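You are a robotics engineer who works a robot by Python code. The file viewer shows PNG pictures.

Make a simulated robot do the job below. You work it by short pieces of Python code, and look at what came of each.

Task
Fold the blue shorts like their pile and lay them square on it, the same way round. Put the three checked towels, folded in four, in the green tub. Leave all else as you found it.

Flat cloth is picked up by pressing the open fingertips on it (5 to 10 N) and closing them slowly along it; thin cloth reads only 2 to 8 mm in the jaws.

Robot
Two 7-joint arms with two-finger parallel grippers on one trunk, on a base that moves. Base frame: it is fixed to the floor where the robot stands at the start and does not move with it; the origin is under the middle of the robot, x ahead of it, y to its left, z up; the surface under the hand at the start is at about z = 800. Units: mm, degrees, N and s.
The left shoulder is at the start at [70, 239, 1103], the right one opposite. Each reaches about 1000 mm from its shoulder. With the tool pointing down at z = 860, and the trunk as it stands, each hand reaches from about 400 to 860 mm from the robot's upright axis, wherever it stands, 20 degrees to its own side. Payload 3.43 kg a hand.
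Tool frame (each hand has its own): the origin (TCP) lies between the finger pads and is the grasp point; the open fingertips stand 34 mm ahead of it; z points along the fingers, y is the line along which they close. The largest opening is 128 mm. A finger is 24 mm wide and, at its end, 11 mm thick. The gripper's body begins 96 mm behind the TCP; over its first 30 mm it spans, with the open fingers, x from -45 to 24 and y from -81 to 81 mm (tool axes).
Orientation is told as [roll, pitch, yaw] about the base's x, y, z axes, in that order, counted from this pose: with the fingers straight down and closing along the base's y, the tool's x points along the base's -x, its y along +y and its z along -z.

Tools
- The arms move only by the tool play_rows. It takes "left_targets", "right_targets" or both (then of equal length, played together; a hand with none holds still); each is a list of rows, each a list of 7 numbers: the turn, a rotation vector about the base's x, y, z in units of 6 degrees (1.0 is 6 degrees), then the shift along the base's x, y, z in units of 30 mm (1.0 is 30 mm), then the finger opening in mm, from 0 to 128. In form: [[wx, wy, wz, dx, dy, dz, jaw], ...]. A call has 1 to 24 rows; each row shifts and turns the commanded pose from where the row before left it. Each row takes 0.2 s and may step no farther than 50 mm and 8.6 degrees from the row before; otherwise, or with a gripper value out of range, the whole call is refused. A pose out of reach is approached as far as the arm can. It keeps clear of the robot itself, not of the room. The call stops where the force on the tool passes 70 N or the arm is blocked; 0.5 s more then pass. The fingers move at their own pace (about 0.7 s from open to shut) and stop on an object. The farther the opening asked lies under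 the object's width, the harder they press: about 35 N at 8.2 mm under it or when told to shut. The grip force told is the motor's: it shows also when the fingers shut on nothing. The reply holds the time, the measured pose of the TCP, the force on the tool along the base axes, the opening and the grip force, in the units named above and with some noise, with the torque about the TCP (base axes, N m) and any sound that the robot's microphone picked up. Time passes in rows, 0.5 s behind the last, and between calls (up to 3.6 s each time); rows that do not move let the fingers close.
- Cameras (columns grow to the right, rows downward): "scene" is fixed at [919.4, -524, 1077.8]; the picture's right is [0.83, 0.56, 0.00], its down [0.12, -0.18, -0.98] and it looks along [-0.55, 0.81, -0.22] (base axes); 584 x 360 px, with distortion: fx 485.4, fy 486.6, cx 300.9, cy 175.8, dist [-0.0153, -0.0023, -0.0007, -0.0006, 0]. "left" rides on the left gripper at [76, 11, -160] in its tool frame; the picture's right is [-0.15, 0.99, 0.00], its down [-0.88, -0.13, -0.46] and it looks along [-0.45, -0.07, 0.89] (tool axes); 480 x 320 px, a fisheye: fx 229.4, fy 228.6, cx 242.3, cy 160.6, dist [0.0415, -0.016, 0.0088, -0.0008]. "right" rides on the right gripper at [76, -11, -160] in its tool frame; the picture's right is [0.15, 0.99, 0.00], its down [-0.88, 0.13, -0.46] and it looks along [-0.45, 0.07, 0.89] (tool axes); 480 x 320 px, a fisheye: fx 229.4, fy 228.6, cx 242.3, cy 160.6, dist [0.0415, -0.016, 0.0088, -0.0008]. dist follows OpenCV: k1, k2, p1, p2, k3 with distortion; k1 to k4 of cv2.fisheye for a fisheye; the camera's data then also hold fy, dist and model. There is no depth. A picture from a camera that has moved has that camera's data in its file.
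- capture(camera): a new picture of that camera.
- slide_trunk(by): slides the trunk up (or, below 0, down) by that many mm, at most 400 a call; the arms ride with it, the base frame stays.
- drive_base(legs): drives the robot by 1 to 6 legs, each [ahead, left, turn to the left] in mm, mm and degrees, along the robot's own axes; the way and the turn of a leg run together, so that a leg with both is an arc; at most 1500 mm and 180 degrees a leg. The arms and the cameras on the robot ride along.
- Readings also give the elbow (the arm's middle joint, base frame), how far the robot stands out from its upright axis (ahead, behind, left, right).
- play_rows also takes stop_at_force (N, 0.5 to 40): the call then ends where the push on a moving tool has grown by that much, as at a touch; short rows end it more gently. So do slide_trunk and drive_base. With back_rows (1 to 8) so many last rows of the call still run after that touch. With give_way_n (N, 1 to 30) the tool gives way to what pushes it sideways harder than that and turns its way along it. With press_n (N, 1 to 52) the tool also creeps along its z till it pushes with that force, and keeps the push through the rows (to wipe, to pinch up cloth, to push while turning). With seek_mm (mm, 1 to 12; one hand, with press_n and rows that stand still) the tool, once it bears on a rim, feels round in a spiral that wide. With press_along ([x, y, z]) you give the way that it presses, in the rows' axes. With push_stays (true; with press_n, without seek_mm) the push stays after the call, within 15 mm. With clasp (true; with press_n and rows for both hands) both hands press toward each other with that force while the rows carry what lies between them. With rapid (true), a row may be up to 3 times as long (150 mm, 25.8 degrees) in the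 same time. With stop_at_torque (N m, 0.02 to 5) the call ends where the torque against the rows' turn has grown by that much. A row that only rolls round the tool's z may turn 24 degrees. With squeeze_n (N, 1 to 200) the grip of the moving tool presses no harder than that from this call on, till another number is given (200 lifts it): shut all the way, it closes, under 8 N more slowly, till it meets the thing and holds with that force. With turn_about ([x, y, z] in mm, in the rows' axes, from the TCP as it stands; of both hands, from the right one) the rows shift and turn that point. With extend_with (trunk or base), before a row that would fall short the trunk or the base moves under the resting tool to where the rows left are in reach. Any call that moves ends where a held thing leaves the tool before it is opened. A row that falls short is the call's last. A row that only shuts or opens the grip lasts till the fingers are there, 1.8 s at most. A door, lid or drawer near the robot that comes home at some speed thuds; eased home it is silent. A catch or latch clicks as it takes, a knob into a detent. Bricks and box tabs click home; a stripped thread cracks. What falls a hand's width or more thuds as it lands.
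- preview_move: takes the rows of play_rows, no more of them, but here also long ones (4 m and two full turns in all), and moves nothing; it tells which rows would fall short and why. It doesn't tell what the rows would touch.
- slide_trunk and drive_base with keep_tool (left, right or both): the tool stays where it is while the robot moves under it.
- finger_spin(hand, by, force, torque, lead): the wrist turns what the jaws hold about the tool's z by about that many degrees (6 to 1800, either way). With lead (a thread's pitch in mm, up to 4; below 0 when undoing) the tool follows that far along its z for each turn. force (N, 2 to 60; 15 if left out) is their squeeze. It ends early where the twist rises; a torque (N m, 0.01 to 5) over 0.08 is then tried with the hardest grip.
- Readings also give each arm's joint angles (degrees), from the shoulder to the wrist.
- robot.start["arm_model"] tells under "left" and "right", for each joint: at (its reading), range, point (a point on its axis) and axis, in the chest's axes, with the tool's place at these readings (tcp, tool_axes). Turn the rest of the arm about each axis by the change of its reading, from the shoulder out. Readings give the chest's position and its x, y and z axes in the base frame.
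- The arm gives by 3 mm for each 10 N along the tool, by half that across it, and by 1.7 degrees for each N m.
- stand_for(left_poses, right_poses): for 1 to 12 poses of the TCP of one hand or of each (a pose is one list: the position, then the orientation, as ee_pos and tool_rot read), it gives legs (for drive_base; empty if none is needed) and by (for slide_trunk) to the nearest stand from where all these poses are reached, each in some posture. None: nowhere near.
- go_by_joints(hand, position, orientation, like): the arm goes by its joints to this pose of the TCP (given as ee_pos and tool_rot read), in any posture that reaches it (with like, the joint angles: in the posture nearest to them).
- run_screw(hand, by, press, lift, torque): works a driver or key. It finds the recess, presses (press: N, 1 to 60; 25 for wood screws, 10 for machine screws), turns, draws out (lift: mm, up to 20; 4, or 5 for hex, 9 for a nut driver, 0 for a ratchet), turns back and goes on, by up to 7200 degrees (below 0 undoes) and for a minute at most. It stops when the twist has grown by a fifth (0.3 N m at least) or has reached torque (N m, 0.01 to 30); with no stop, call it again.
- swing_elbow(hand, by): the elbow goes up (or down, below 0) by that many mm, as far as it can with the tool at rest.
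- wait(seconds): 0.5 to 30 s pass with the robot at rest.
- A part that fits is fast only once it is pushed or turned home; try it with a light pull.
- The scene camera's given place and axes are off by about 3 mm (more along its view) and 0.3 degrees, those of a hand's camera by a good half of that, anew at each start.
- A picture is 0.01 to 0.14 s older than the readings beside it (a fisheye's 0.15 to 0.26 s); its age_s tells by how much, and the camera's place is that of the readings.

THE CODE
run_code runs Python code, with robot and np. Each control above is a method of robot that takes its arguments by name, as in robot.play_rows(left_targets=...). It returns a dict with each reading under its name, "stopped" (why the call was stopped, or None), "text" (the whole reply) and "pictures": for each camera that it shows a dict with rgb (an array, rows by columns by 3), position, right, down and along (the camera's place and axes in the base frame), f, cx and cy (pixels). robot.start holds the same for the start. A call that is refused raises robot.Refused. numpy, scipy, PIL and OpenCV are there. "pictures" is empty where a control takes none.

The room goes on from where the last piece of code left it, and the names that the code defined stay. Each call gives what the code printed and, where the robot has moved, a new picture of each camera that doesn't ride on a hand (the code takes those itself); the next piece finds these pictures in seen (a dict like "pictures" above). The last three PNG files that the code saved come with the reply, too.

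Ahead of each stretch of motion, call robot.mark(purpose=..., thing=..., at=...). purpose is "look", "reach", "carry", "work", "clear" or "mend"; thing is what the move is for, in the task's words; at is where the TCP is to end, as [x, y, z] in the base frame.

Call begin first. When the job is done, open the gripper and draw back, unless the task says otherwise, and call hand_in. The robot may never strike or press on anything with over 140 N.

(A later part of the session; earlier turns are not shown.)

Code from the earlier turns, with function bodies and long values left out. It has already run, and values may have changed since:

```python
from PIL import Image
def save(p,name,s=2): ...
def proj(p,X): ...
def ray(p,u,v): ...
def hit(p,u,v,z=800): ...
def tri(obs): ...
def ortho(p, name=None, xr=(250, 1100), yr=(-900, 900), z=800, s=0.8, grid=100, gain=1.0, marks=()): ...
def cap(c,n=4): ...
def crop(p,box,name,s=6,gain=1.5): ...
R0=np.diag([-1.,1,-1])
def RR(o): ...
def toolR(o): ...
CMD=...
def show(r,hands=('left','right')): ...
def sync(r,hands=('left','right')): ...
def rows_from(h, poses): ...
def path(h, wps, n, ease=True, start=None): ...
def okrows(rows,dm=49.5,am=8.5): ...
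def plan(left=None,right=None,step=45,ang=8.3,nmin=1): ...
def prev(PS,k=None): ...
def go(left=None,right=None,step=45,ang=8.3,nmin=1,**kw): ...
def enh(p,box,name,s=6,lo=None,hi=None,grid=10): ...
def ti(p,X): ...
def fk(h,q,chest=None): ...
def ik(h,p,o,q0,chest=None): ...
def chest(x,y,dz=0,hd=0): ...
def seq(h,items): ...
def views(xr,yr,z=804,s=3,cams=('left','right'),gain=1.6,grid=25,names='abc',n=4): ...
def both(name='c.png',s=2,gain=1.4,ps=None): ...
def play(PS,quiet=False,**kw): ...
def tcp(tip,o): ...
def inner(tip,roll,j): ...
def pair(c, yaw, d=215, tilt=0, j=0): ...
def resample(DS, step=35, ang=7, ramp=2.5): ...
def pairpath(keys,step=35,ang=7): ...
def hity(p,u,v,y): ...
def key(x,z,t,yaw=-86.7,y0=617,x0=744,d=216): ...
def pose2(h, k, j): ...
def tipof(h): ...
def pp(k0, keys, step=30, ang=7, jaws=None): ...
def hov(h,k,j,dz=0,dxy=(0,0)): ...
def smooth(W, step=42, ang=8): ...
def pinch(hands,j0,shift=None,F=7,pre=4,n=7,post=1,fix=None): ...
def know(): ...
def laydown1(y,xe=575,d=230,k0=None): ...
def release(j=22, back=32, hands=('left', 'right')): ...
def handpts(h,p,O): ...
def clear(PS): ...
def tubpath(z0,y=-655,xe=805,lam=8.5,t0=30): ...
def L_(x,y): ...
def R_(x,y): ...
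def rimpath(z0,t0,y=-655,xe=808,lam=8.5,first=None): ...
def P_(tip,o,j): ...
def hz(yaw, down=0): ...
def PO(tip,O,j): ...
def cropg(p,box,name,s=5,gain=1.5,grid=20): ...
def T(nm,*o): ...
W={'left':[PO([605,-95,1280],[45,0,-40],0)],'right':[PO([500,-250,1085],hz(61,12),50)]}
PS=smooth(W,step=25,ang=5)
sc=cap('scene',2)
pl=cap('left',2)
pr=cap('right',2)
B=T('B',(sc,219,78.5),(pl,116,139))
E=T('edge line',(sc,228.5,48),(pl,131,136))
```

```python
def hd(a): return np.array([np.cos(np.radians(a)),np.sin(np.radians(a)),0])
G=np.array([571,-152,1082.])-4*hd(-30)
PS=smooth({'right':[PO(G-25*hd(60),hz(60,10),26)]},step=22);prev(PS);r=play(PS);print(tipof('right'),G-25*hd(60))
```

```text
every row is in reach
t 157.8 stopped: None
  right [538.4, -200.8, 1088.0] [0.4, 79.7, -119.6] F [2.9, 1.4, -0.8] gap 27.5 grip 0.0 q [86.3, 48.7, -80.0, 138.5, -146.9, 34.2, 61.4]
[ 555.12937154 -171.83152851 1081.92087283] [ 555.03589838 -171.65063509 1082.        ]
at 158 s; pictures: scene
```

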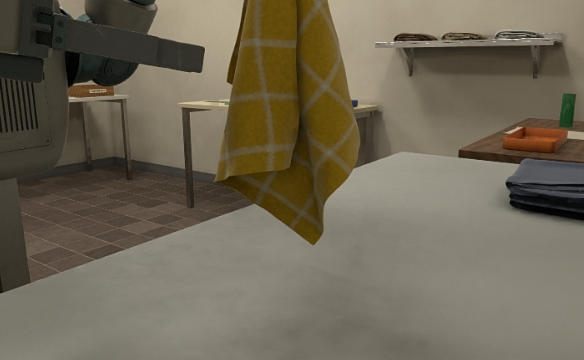

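```python
sc=cap('scene',2);pl=cap('left',2);pr=cap('right',2)
cropg(sc,(140,0,320,180),'a.png',5,1.8);cropg(pr,(180,30,320,190),'b.png',6,1.5);cropg(pl,(55,95,235,200),'c.png',6,1.1)
```

```text
at 158 s; pictures: a.png, b.png, c.png
```

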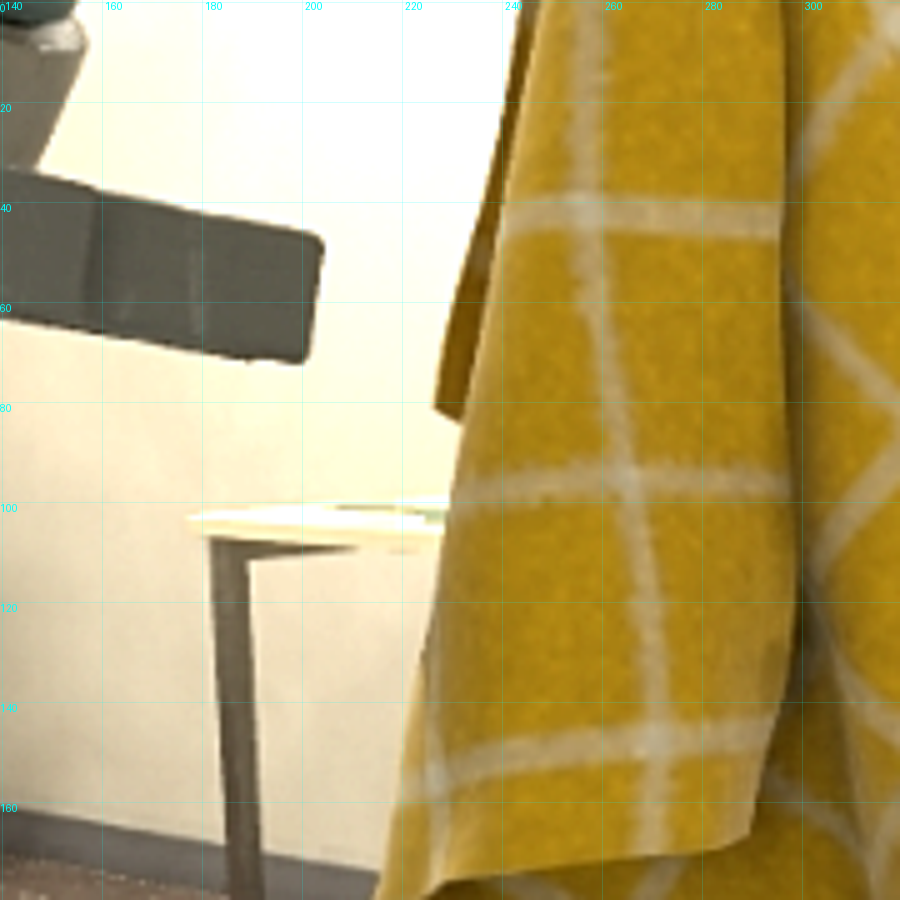

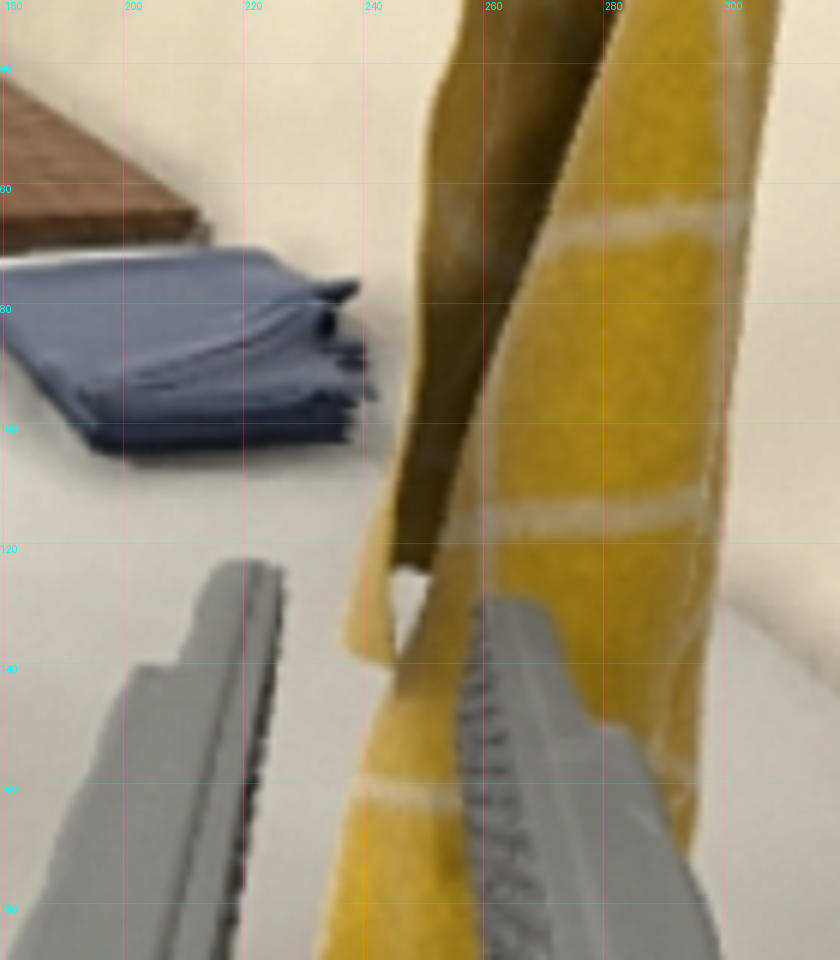

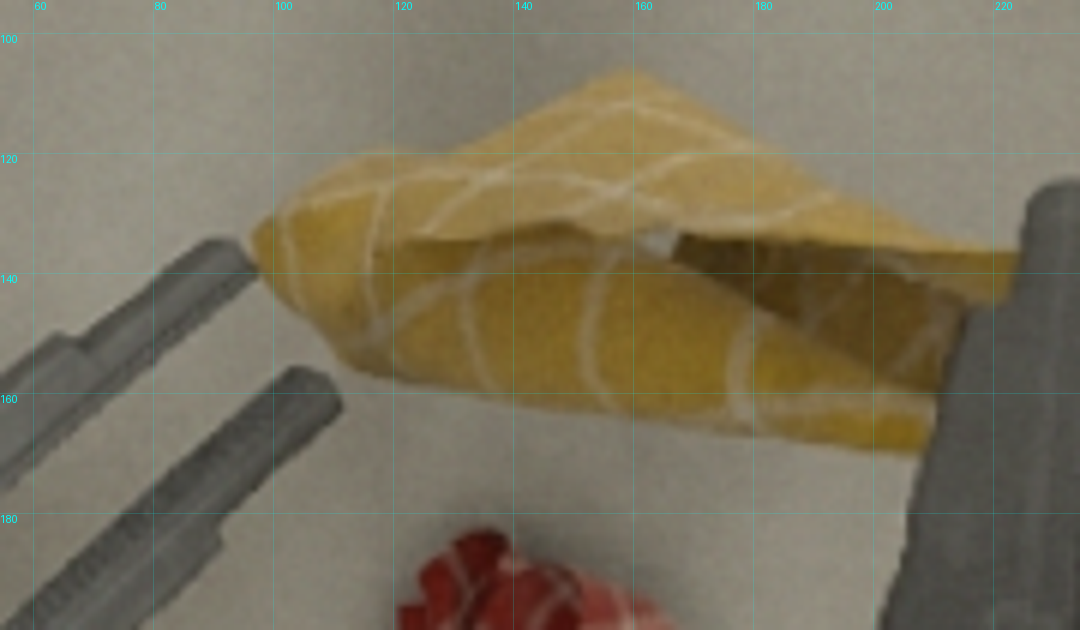

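```python
ims=[]
for i in range(8):
    q=robot.capture(camera='scene');ims.append(q['pictures']['scene']['rgb'][30:100,200:250]);print(q.get('t'),end=' ')
a=np.concatenate(ims,1);Image.fromarray(np.clip(a*1.8,0,255).astype('u1')).resize((a.shape[1]*4,a.shape[0]*4),Image.BICUBIC).save('a.png')
sc=cap('scene',1);pl=cap('left',1);pr=cap('right',1)
cropg(sc,(190,30,270,110),'b.png',8,1.8,10);cropg(pr,(200,70,300,170),'c.png',8,1.5,10)
```

```text
None None None None None None None None
at 158 s; pictures: a.png, b.png, c.png
```

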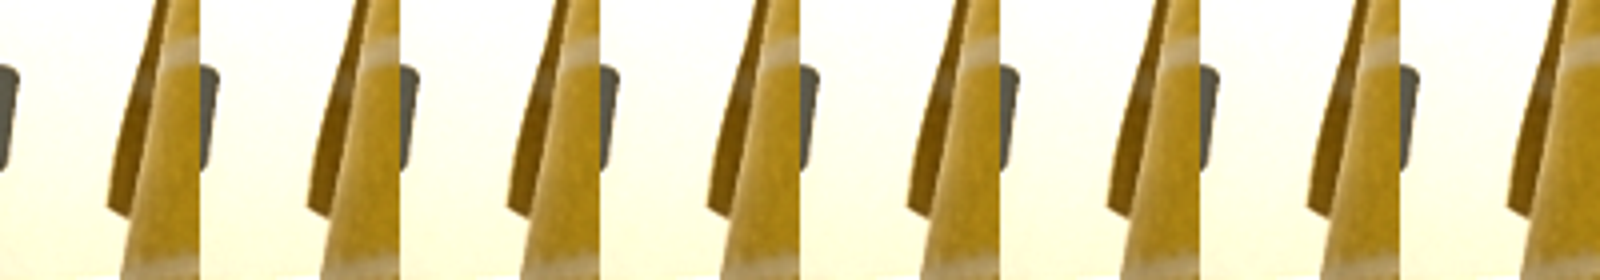

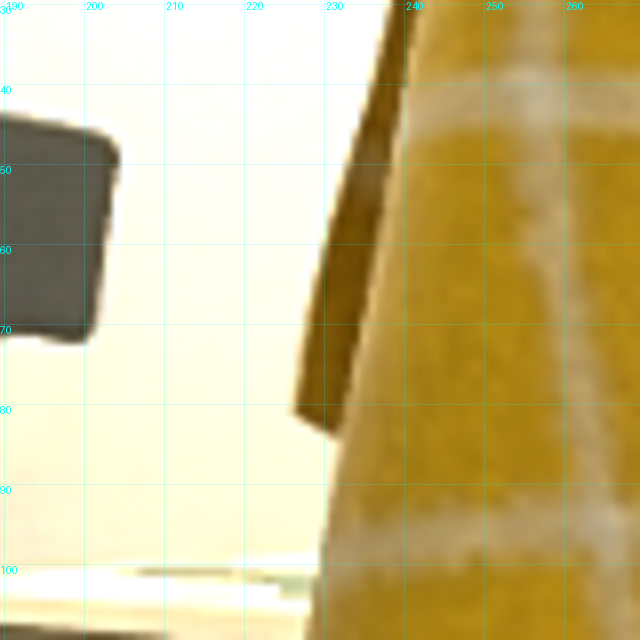

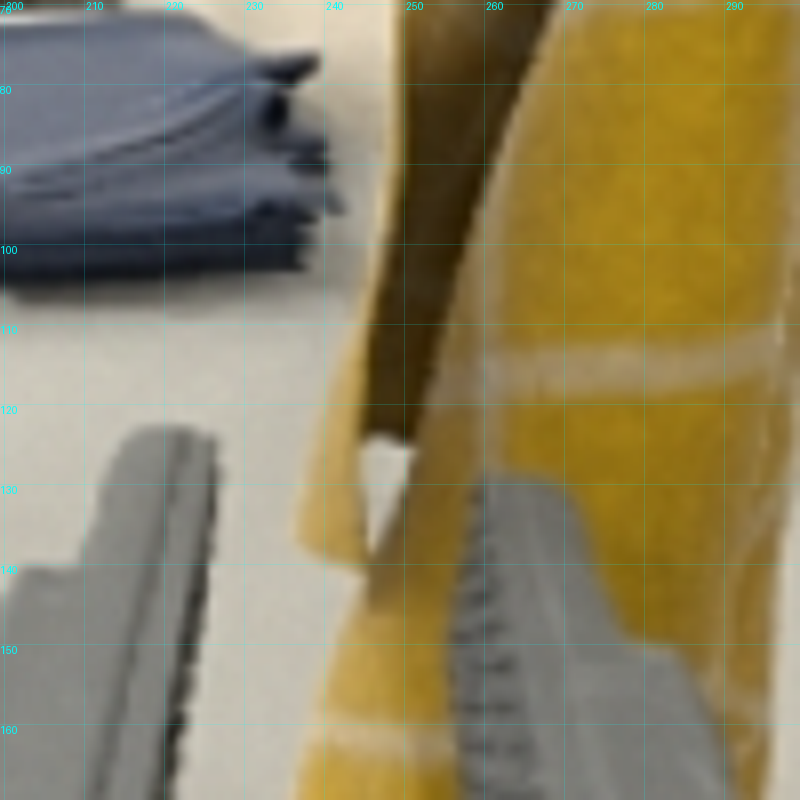

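```python
def intool(h,X): return ((CMD[h]['o'].as_matrix()@R0).T@(X-tipof(h))).round(1)
B=T('B',(sc,226,81),(pr,245,141));print(intool('right',B))
E=T('edge',(sc,230,60),(pr,244.5,120));print(intool('right',E))
E=T('edge',(sc,234,46),(pr,246.5,106));print(intool('right',E))
print([np.round(proj(pr,tipof('right')+(CMD['right']['o'].as_matrix()@R0)@np.array([12,s*13.7,0]))[:2],1) for s in(-1,1)])
print(np.round(proj(sc,tipof('right')+(CMD['right']['o'].as_matrix()@R0)@np.array([12,24,0]))[:2],1))
for v,u in((140,245),(124,251),(100,258)):
    d=ray(pr,u,v);Tm=CMD['right']['o'].as_matrix()@R0;dt=Tm.T@d;c=Tm.T@(pr['position']-tipof('right'));print('roll limb at depth 50',(c+dt*(50-c[2])/dt[2]).round(1))
```

```text
B [ 572. -152. 1064.] [0.3 0.3]
[-12.7   5.1  28.5]
edge [ 572. -145. 1085.] [0.4 0.4]
[ 9.   1.3 30.9]
edge [ 574. -141. 1099.] [0.3 0.3]
[23.4  1.2 33. ]
[array([228.5, 125.1]), array([259.1, 129.3])]
[206.9  49.9]
roll limb at depth 50 [-19.8   6.5  50. ]
roll limb at depth 50 [ 0.1 10.2 50. ]
roll limb at depth 50 [28.2 13.3 50. ]
at 158 s; pictures: none, as the robot has not moved
```

```python
Tm=CMD['right']['o'].as_matrix()@R0;p0=CMD['right']['p'];O=CMD['right']['o']
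PS=smooth({'right':[(p0+Tm@[-1,-6,18],O,26),(p0+Tm@[-1,-6.5,49],O,26)]},step=14);r=play(PS)
pr=cap('right',1);cropg(pr,(190,60,300,180),'a.png',7,1.5,10)
p0=CMD['right']['p']
r=play(plan(right=[(p0+Tm@[0,4,0],O,0)],nmin=4))
pr=cap('right',1);cropg(pr,(190,60,300,180),'b.png',7,1.5,10)
pl=cap('left',1);cropg(pl,(55,95,235,200),'c.png',6,1.1)
```

```text
t 159.3 stopped: None
  right [556.6, -155.7, 1077.6] [0.4, 79.7, -119.5] F [3.5, 1.2, -0.8] gap 27.5 grip 0.0 q [82.4, 40.6, -76.9, 134.2, -148.2, 38.6, 59.5]
t 161.6 stopped: None
  right [559.8, -158.0, 1078.2] [-0.9, 79.8, -121.4] F [3.1, 1.9, -0.7] gap 1.9 grip 35.4 q [82.2, 40.8, -76.6, 134.0, -148.1, 38.7, 59.5]
at 163 s; pictures: scene, a.png, b.png, c.png
```

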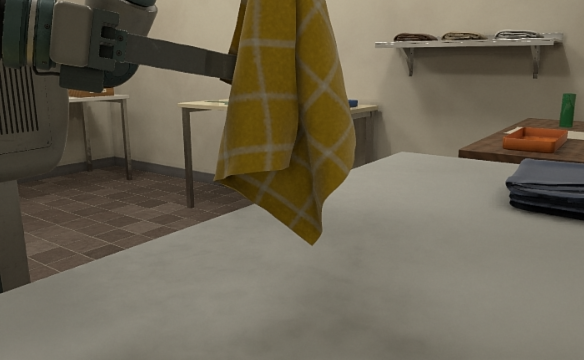

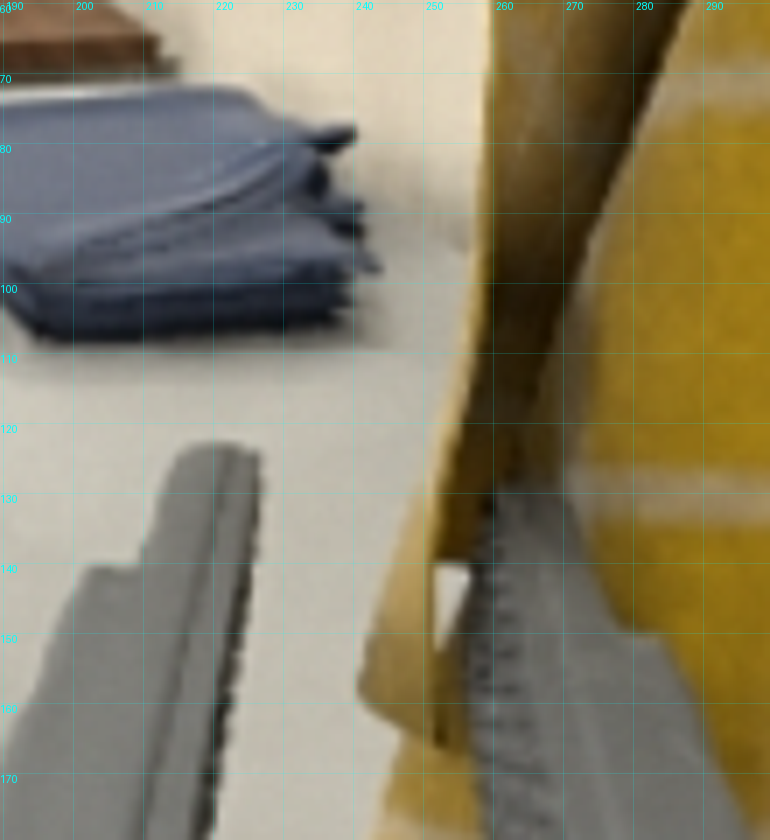

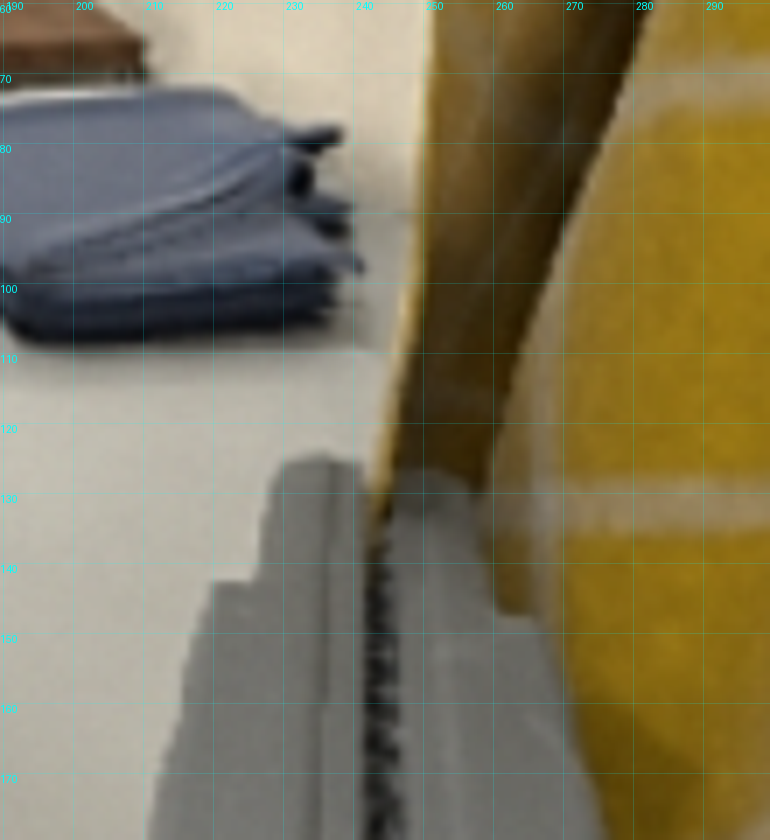

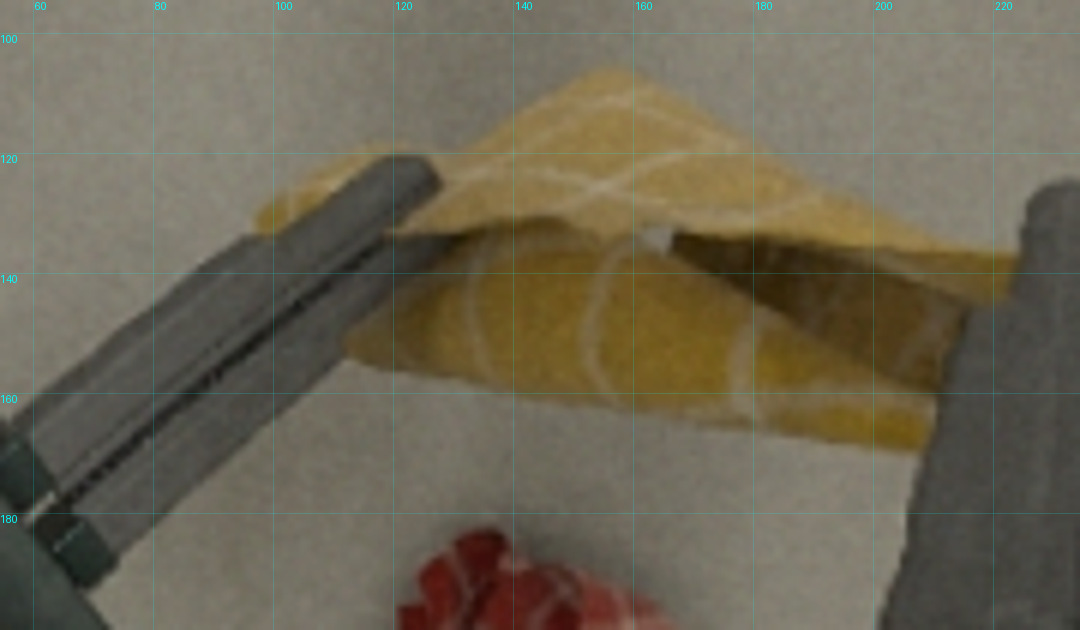

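```python
print(np.linalg.norm(tipof('left')-tipof('right')))
robot.mark(purpose='mend',thing='yellow towel: spread it between two corners',at=[520,-90,1210])
c=np.array([565,-100,1200.]);u=np.array([0.12,0.70,0.70]);u/=np.linalg.norm(u)
W={'left':[PO(c+104*u,[25,-10,-20],0),PO([520,17,1175],[0,-15,0],0)],'right':[PO(c-104*u,hz(75,40),0),PO([520,-196,1175],[12,8,-90],0)]}
PS=smooth(W,step=25,ang=6);print(len(PS['left']));clear(PS);prev(PS)
def tips(PS,h): return np.array([p+34*(O.as_matrix()@R0)[:,2] for p,O,j in PS[h]])
print(np.linalg.norm(tips(PS,'left')-tips(PS,'right'),axis=1).round())
```

```text
212.91836017777754
15
hand clearance [119, 112, 107, 104, 103, 101, 96, 88, 80, 72, 66, 63, 61, 62, 62]
every row is in reach
[210. 205. 203. 203. 205. 207. 208. 208. 207. 206. 205. 205. 208. 211.
 213.]
at 163 s; pictures: scene
```

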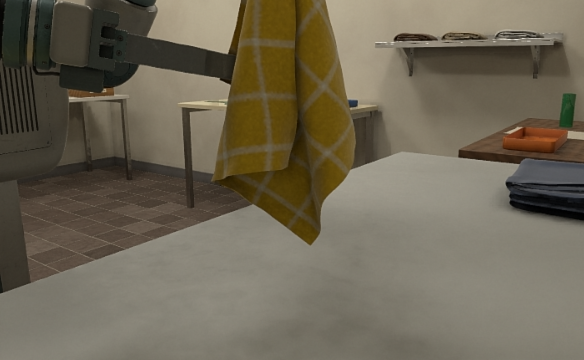

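```python
r=play(PS)
save(cap('scene',1),'a.png',2);both(gain=1.3,ps=(cap('left',1),cap('right',1)))
```

```text
t 167.5 stopped: None
  left [511.6, 18.0, 1207.2] [-0.3, -14.7, 0.1] F [0.1, 0.2, 0.0] gap 2.4 grip 34.9 q [147.8, 40.9, -112.1, 110.0, 122.2, -87.1, 61.9]
  right [513.4, -200.2, 1207.1] [11.7, 8.2, -89.8] F [1.1, 1.0, -1.2] gap 1.9 grip 35.3 q [134.9, 21.0, -95.4, 100.2, -57.0, 83.4, -10.4]
at 169 s; pictures: scene, a.png, c.png
```

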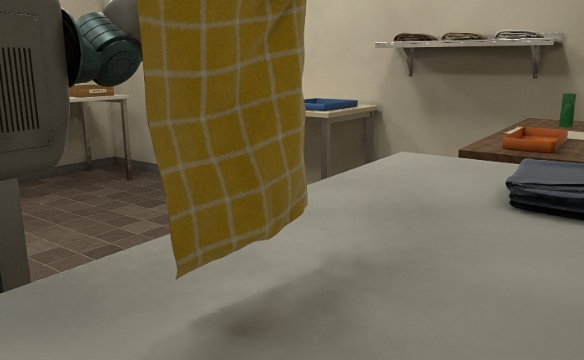

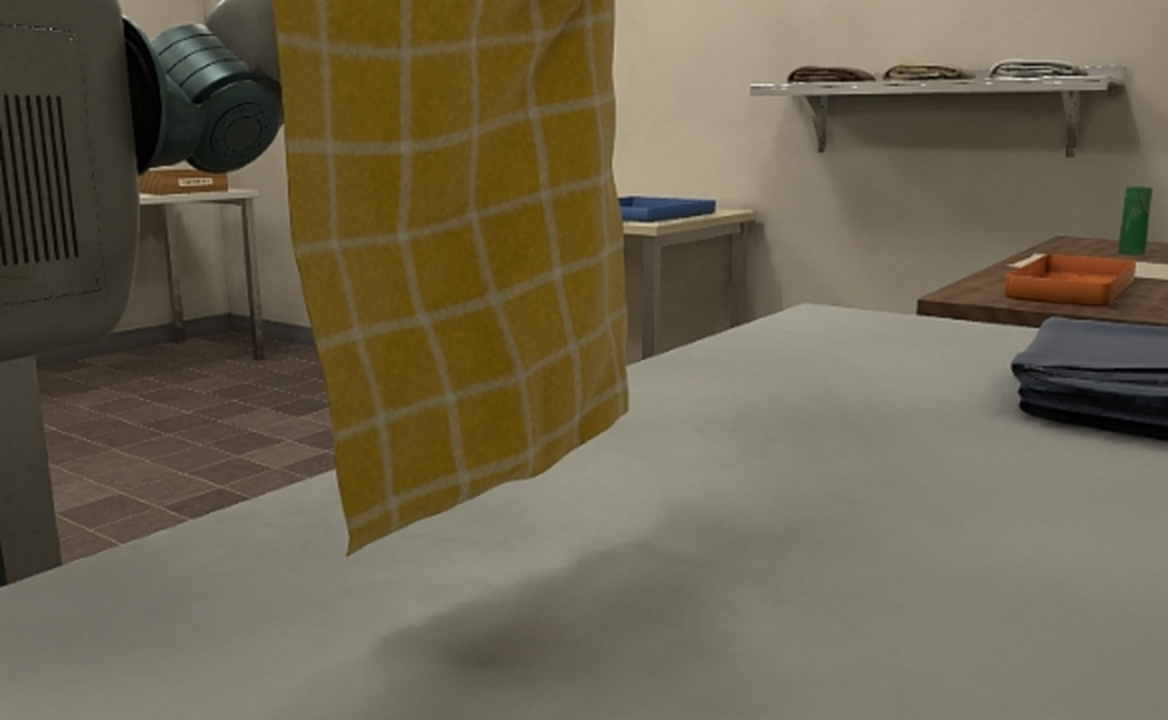

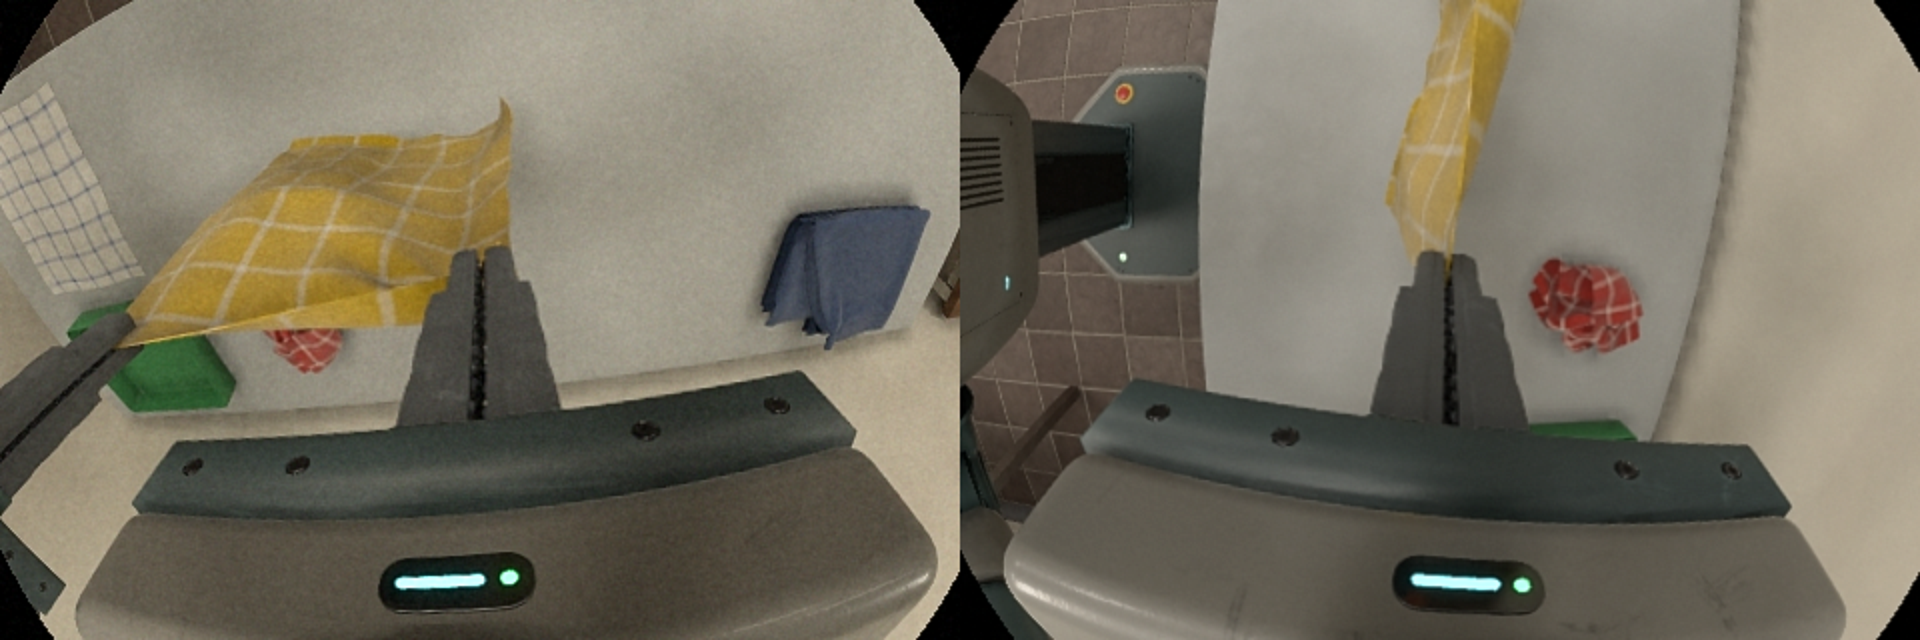

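```python
robot.mark(purpose='work',thing='yellow towel: lay the lower half down and fold the upper half onto it',at=[480,-90,845])
def duo(x,z,pl_=-15,tr=12,yl=17,yr=-196,xl=0): return {'left':PO([x+xl,yl,z],[0,pl_,0],0),'right':PO([x,yr,z],[tr,8,-90],0)}
def duos(L): return {h:[d[h] for d in L] for h in('left','right')}
PS=smooth(duos([duo(445,1155),duo(455,1120),duo(550,1050),duo(650,975,-10,10)]),step=24);prev(PS);r=play(PS)
pl=cap('left',2);pr=cap('right',2);sc=cap('scene',2)
save(sc,'a.png',2);both(gain=1.3,ps=(pl,pr));ortho(pl,'b.png',xr=(400,700),yr=(-260,110),z=802,s=2.6,gain=1.3,grid=25)
```

```text
every row is in reach
t 173.5 stopped: None
  left [644.3, 17.2, 1007.8] [-0.1, -10.2, -0.2] F [-0.2, 0.2, -0.1] gap 2.4 grip 35.1 q [125.4, 35.7, -120.7, 101.6, 107.5, -71.6, 57.3]
  right [643.8, -200.4, 1008.4] [10.4, 7.7, -90.1] F [0.5, 1.0, -0.1] gap 1.9 grip 34.9 q [115.9, 18.3, -106.2, 94.3, -73.8, 70.8, -16.6]
at 174 s; pictures: scene, a.png, c.png, b.png
```

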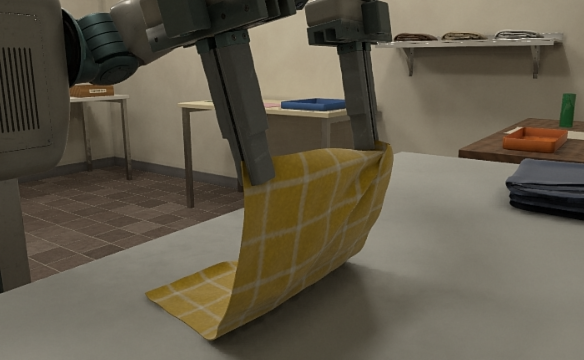

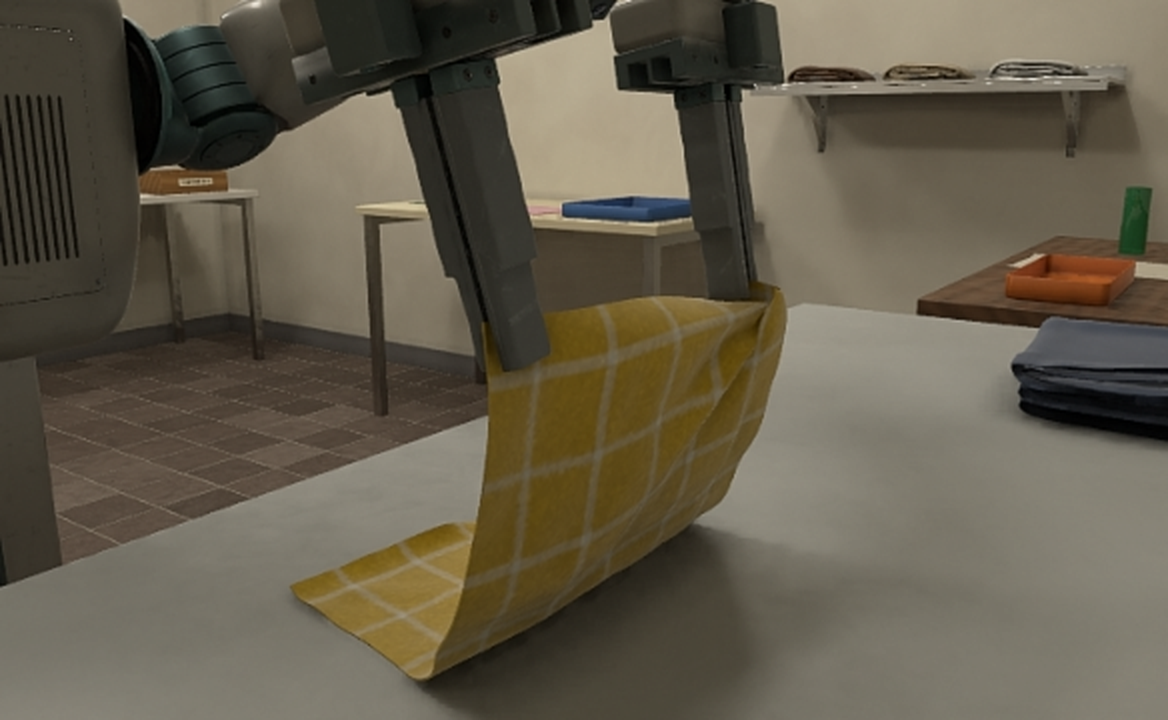

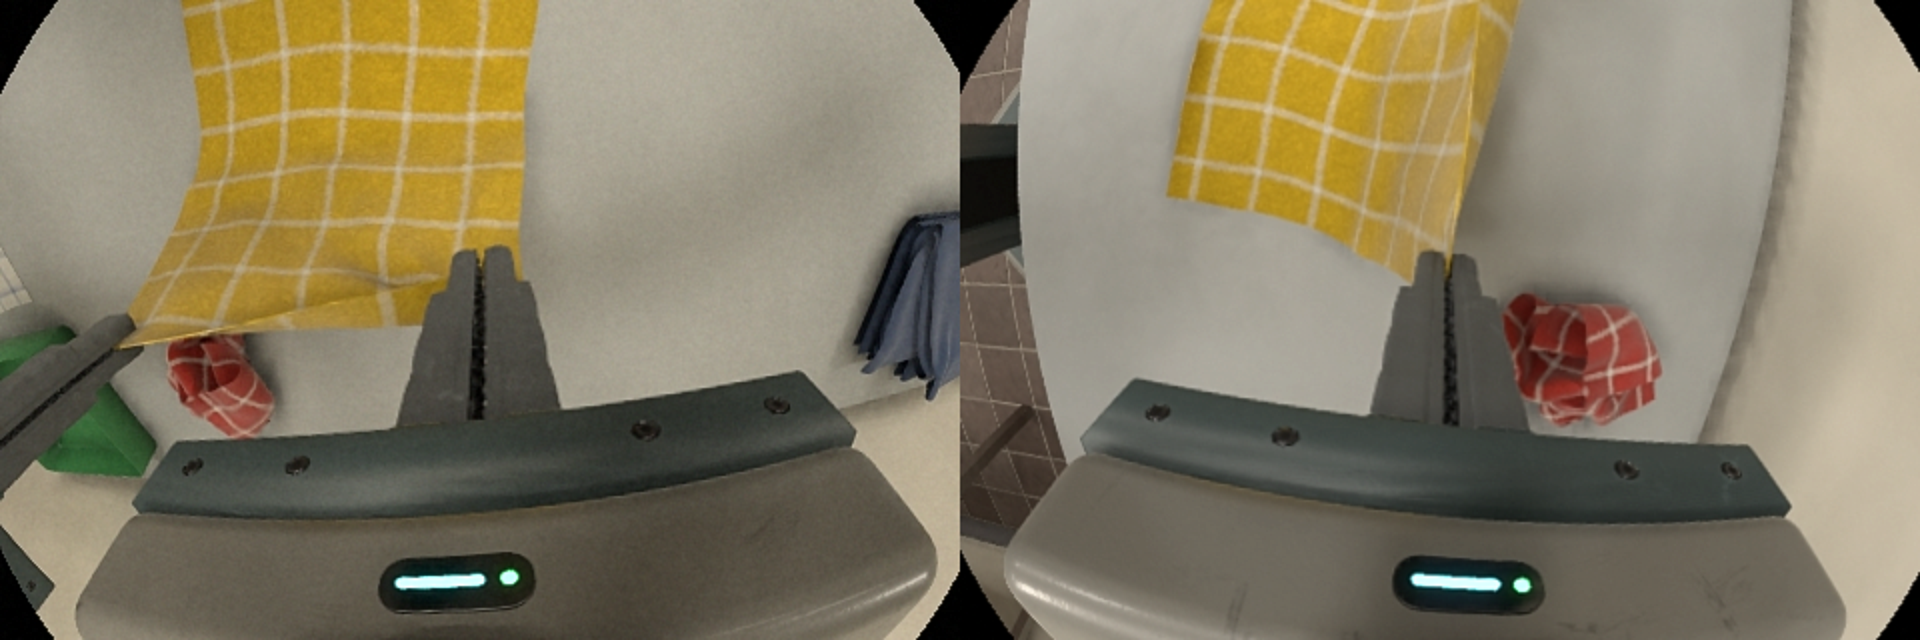

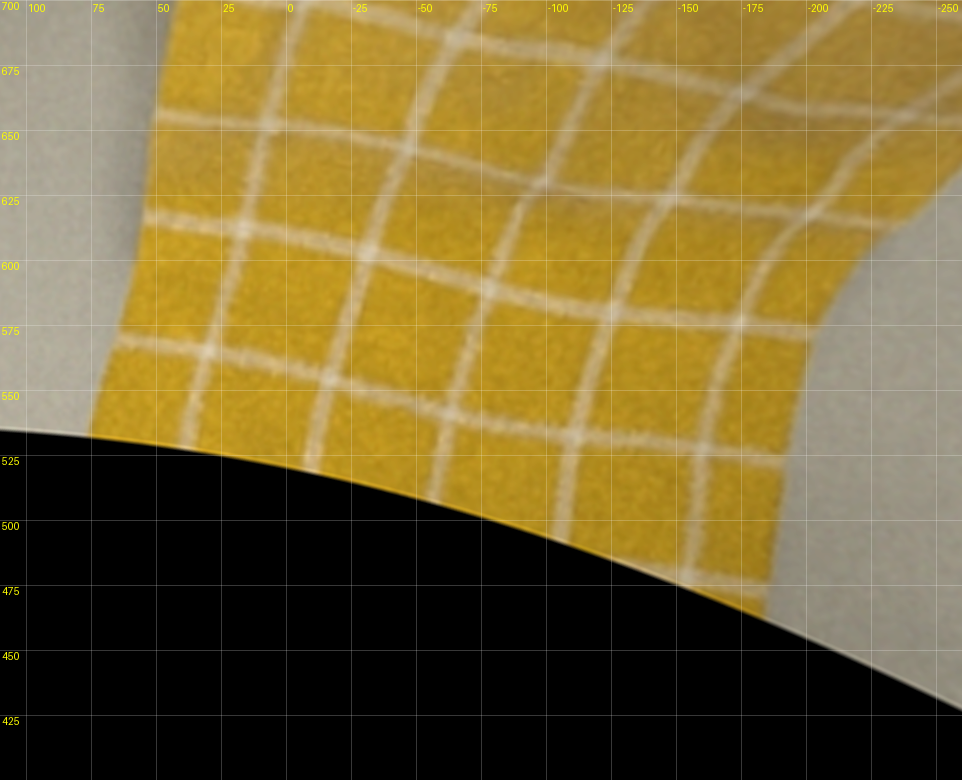

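```python
def fr(O_,ang):
    e1=hd(ang);e2=hd(ang+90)
    return lambda s,t,z: np.array([O_[0],O_[1],z])+s*e1+t*e2
F=fr((450,-183),-10)
def duo2(s,z,tr,pl_=-5,sl=0): return {'left':PO(F(s+sl,228,z),[0,pl_,-10],0),'right':PO(F(s,15,z),[tr,8,-100],0)}
PS=smooth(duos([duo2(200,952,12),duo2(130,925,18),duo2(50,850,24,sl=-6)]),step=22);clear(PS);prev(PS);r=play(PS)
pl=cap('left',2);pr=cap('right',2);sc=cap('scene',2)
both(gain=1.3,ps=(pl,pr));ortho(pl,'a.png',xr=(400,700),yr=(-260,130),z=802,s=2.6,gain=1.3,grid=25);ortho(pr,'b.png',xr=(400,700),yr=(-260,130),z=802,s=2.6,gain=1.3,grid=25)
```

```text
hand clearance [63, 64, 66, 67, 68, 69, 70, 71, 72, 72, 73, 73, 73]
every row is in reach
t 176.9 stopped: None
  left [529.4, 34.2, 884.1] [0.0, -4.9, -9.7] F [-0.3, 0.3, 0.0] gap 2.4 grip 34.3 q [118.7, 43.8, -124.9, 123.3, 95.2, -65.2, 63.3]
  right [487.2, -178.6, 880.8] [23.6, 7.8, -99.7] F [0.7, 0.0, -0.1] gap 1.9 grip 35.0 q [115.9, 8.1, -117.0, 130.1, -109.2, 66.5, 47.8]
at 177 s; pictures: scene, c.png, a.png, b.png
```

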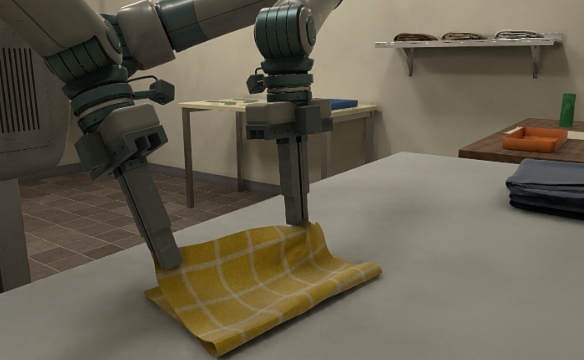

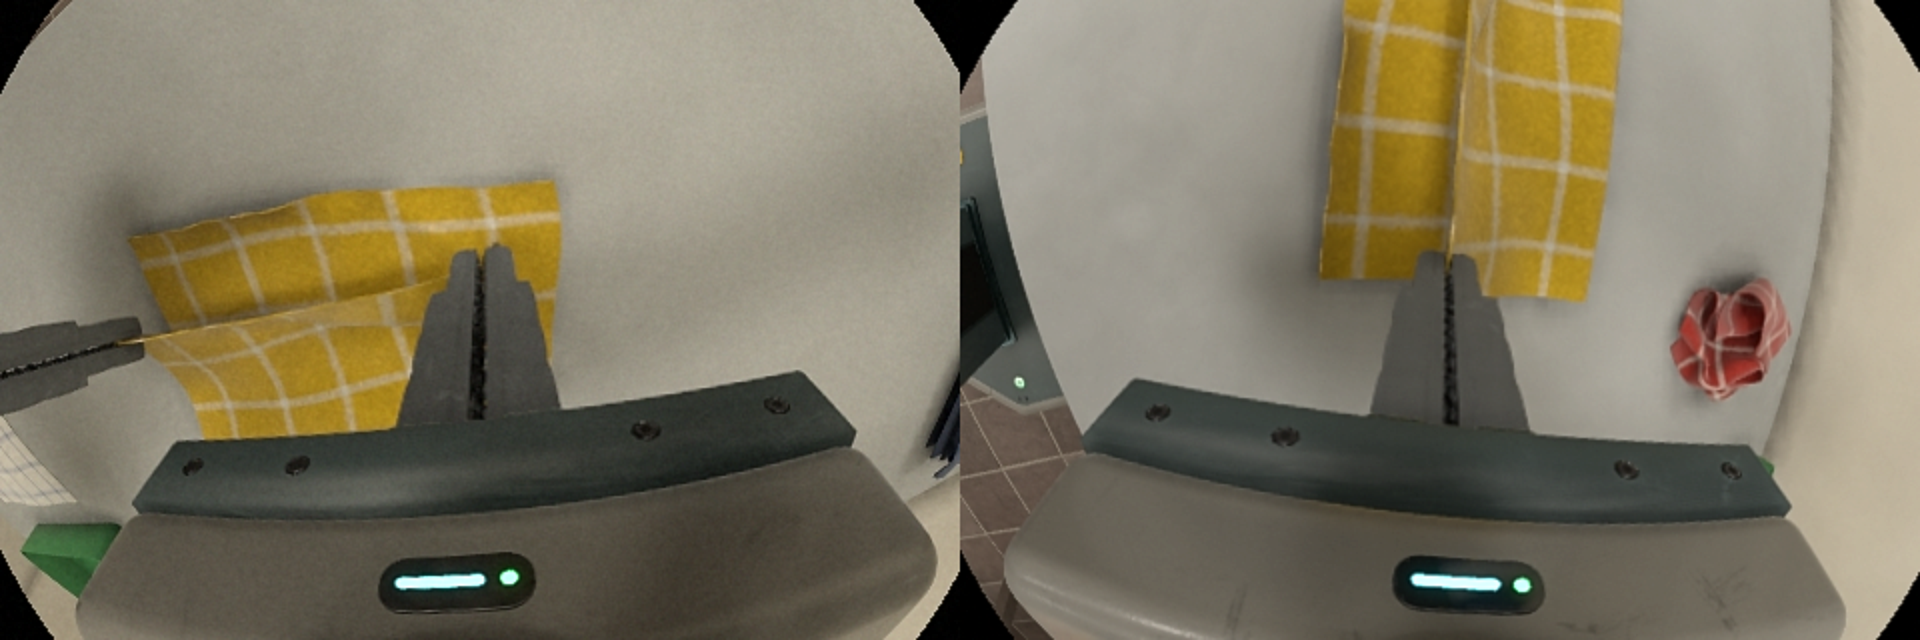

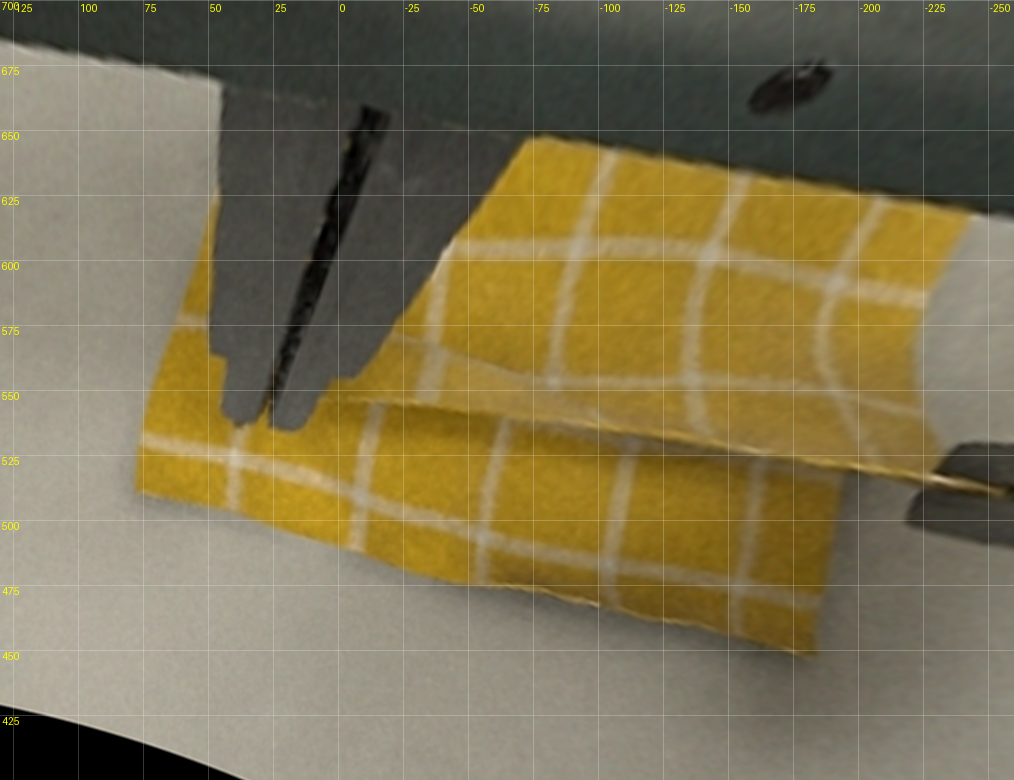

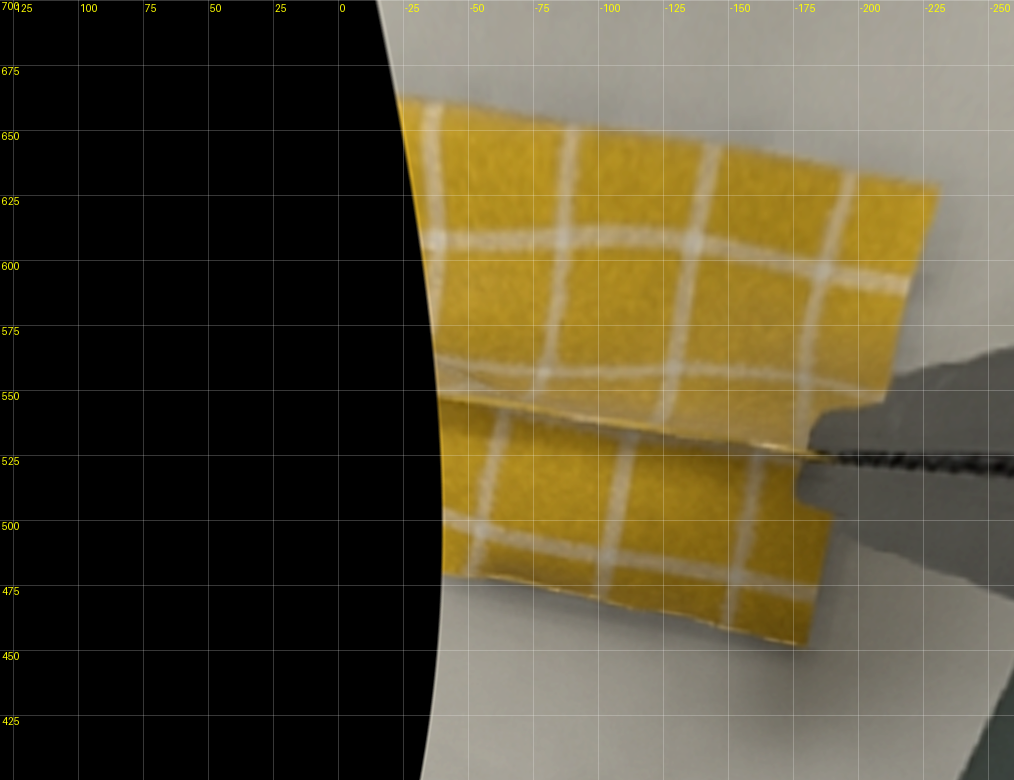

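```python
F=fr((449,-181),-13.3)
D={'left':PO(F(11,226,808),[0,-3,-13],0),'right':PO(F(19,14,810),[24,6,-103],0)}
PS=smooth(duos([D]),step=16);prev(PS);r=play(PS);both('a.png',gain=1.3)
robot.mark(purpose='clear',thing='yellow towel',at=F(0,14,880).tolist())
r=play(plan(left=[PO(F(11,246,810),[0,-3,-13],44)],right=[PO(F(24,14,814),[24,6,-103],20)],nmin=3))
both(gain=1.3);save(cap('scene',2),'b.png',2)
```

```text
every row is in reach
t 178.3 stopped: None
  left [509.6, 37.3, 842.1] [0.1, -3.3, -12.9] F [-0.2, 0.2, 0.1] gap 2.4 grip 34.4 q [111.6, 45.5, -122.8, 125.5, 89.4, -66.3, 63.5]
  right [456.7, -171.8, 841.3] [24.2, 6.1, -103.0] F [0.7, 0.2, 0.1] gap 1.9 grip 35.9 q [112.0, 1.8, -119.0, 131.6, -112.8, 70.8, 58.9]
t 179.5 stopped: None
  left [514.7, 55.4, 843.9] [0.2, -2.9, -13.4] F [-0.5, -0.3, -0.1] gap 44.5 grip 0.1 q [112.0, 47.7, -123.1, 124.3, 90.3, -67.1, 59.4]
  right [460.9, -173.5, 844.2] [24.1, 6.0, -103.0] F [-0.3, 0.2, -0.7] gap 19.8 grip 0.1 q [112.3, 2.5, -118.9, 131.2, -112.1, 70.4, 57.7]
at 179 s; pictures: scene, a.png, c.png, b.png
```

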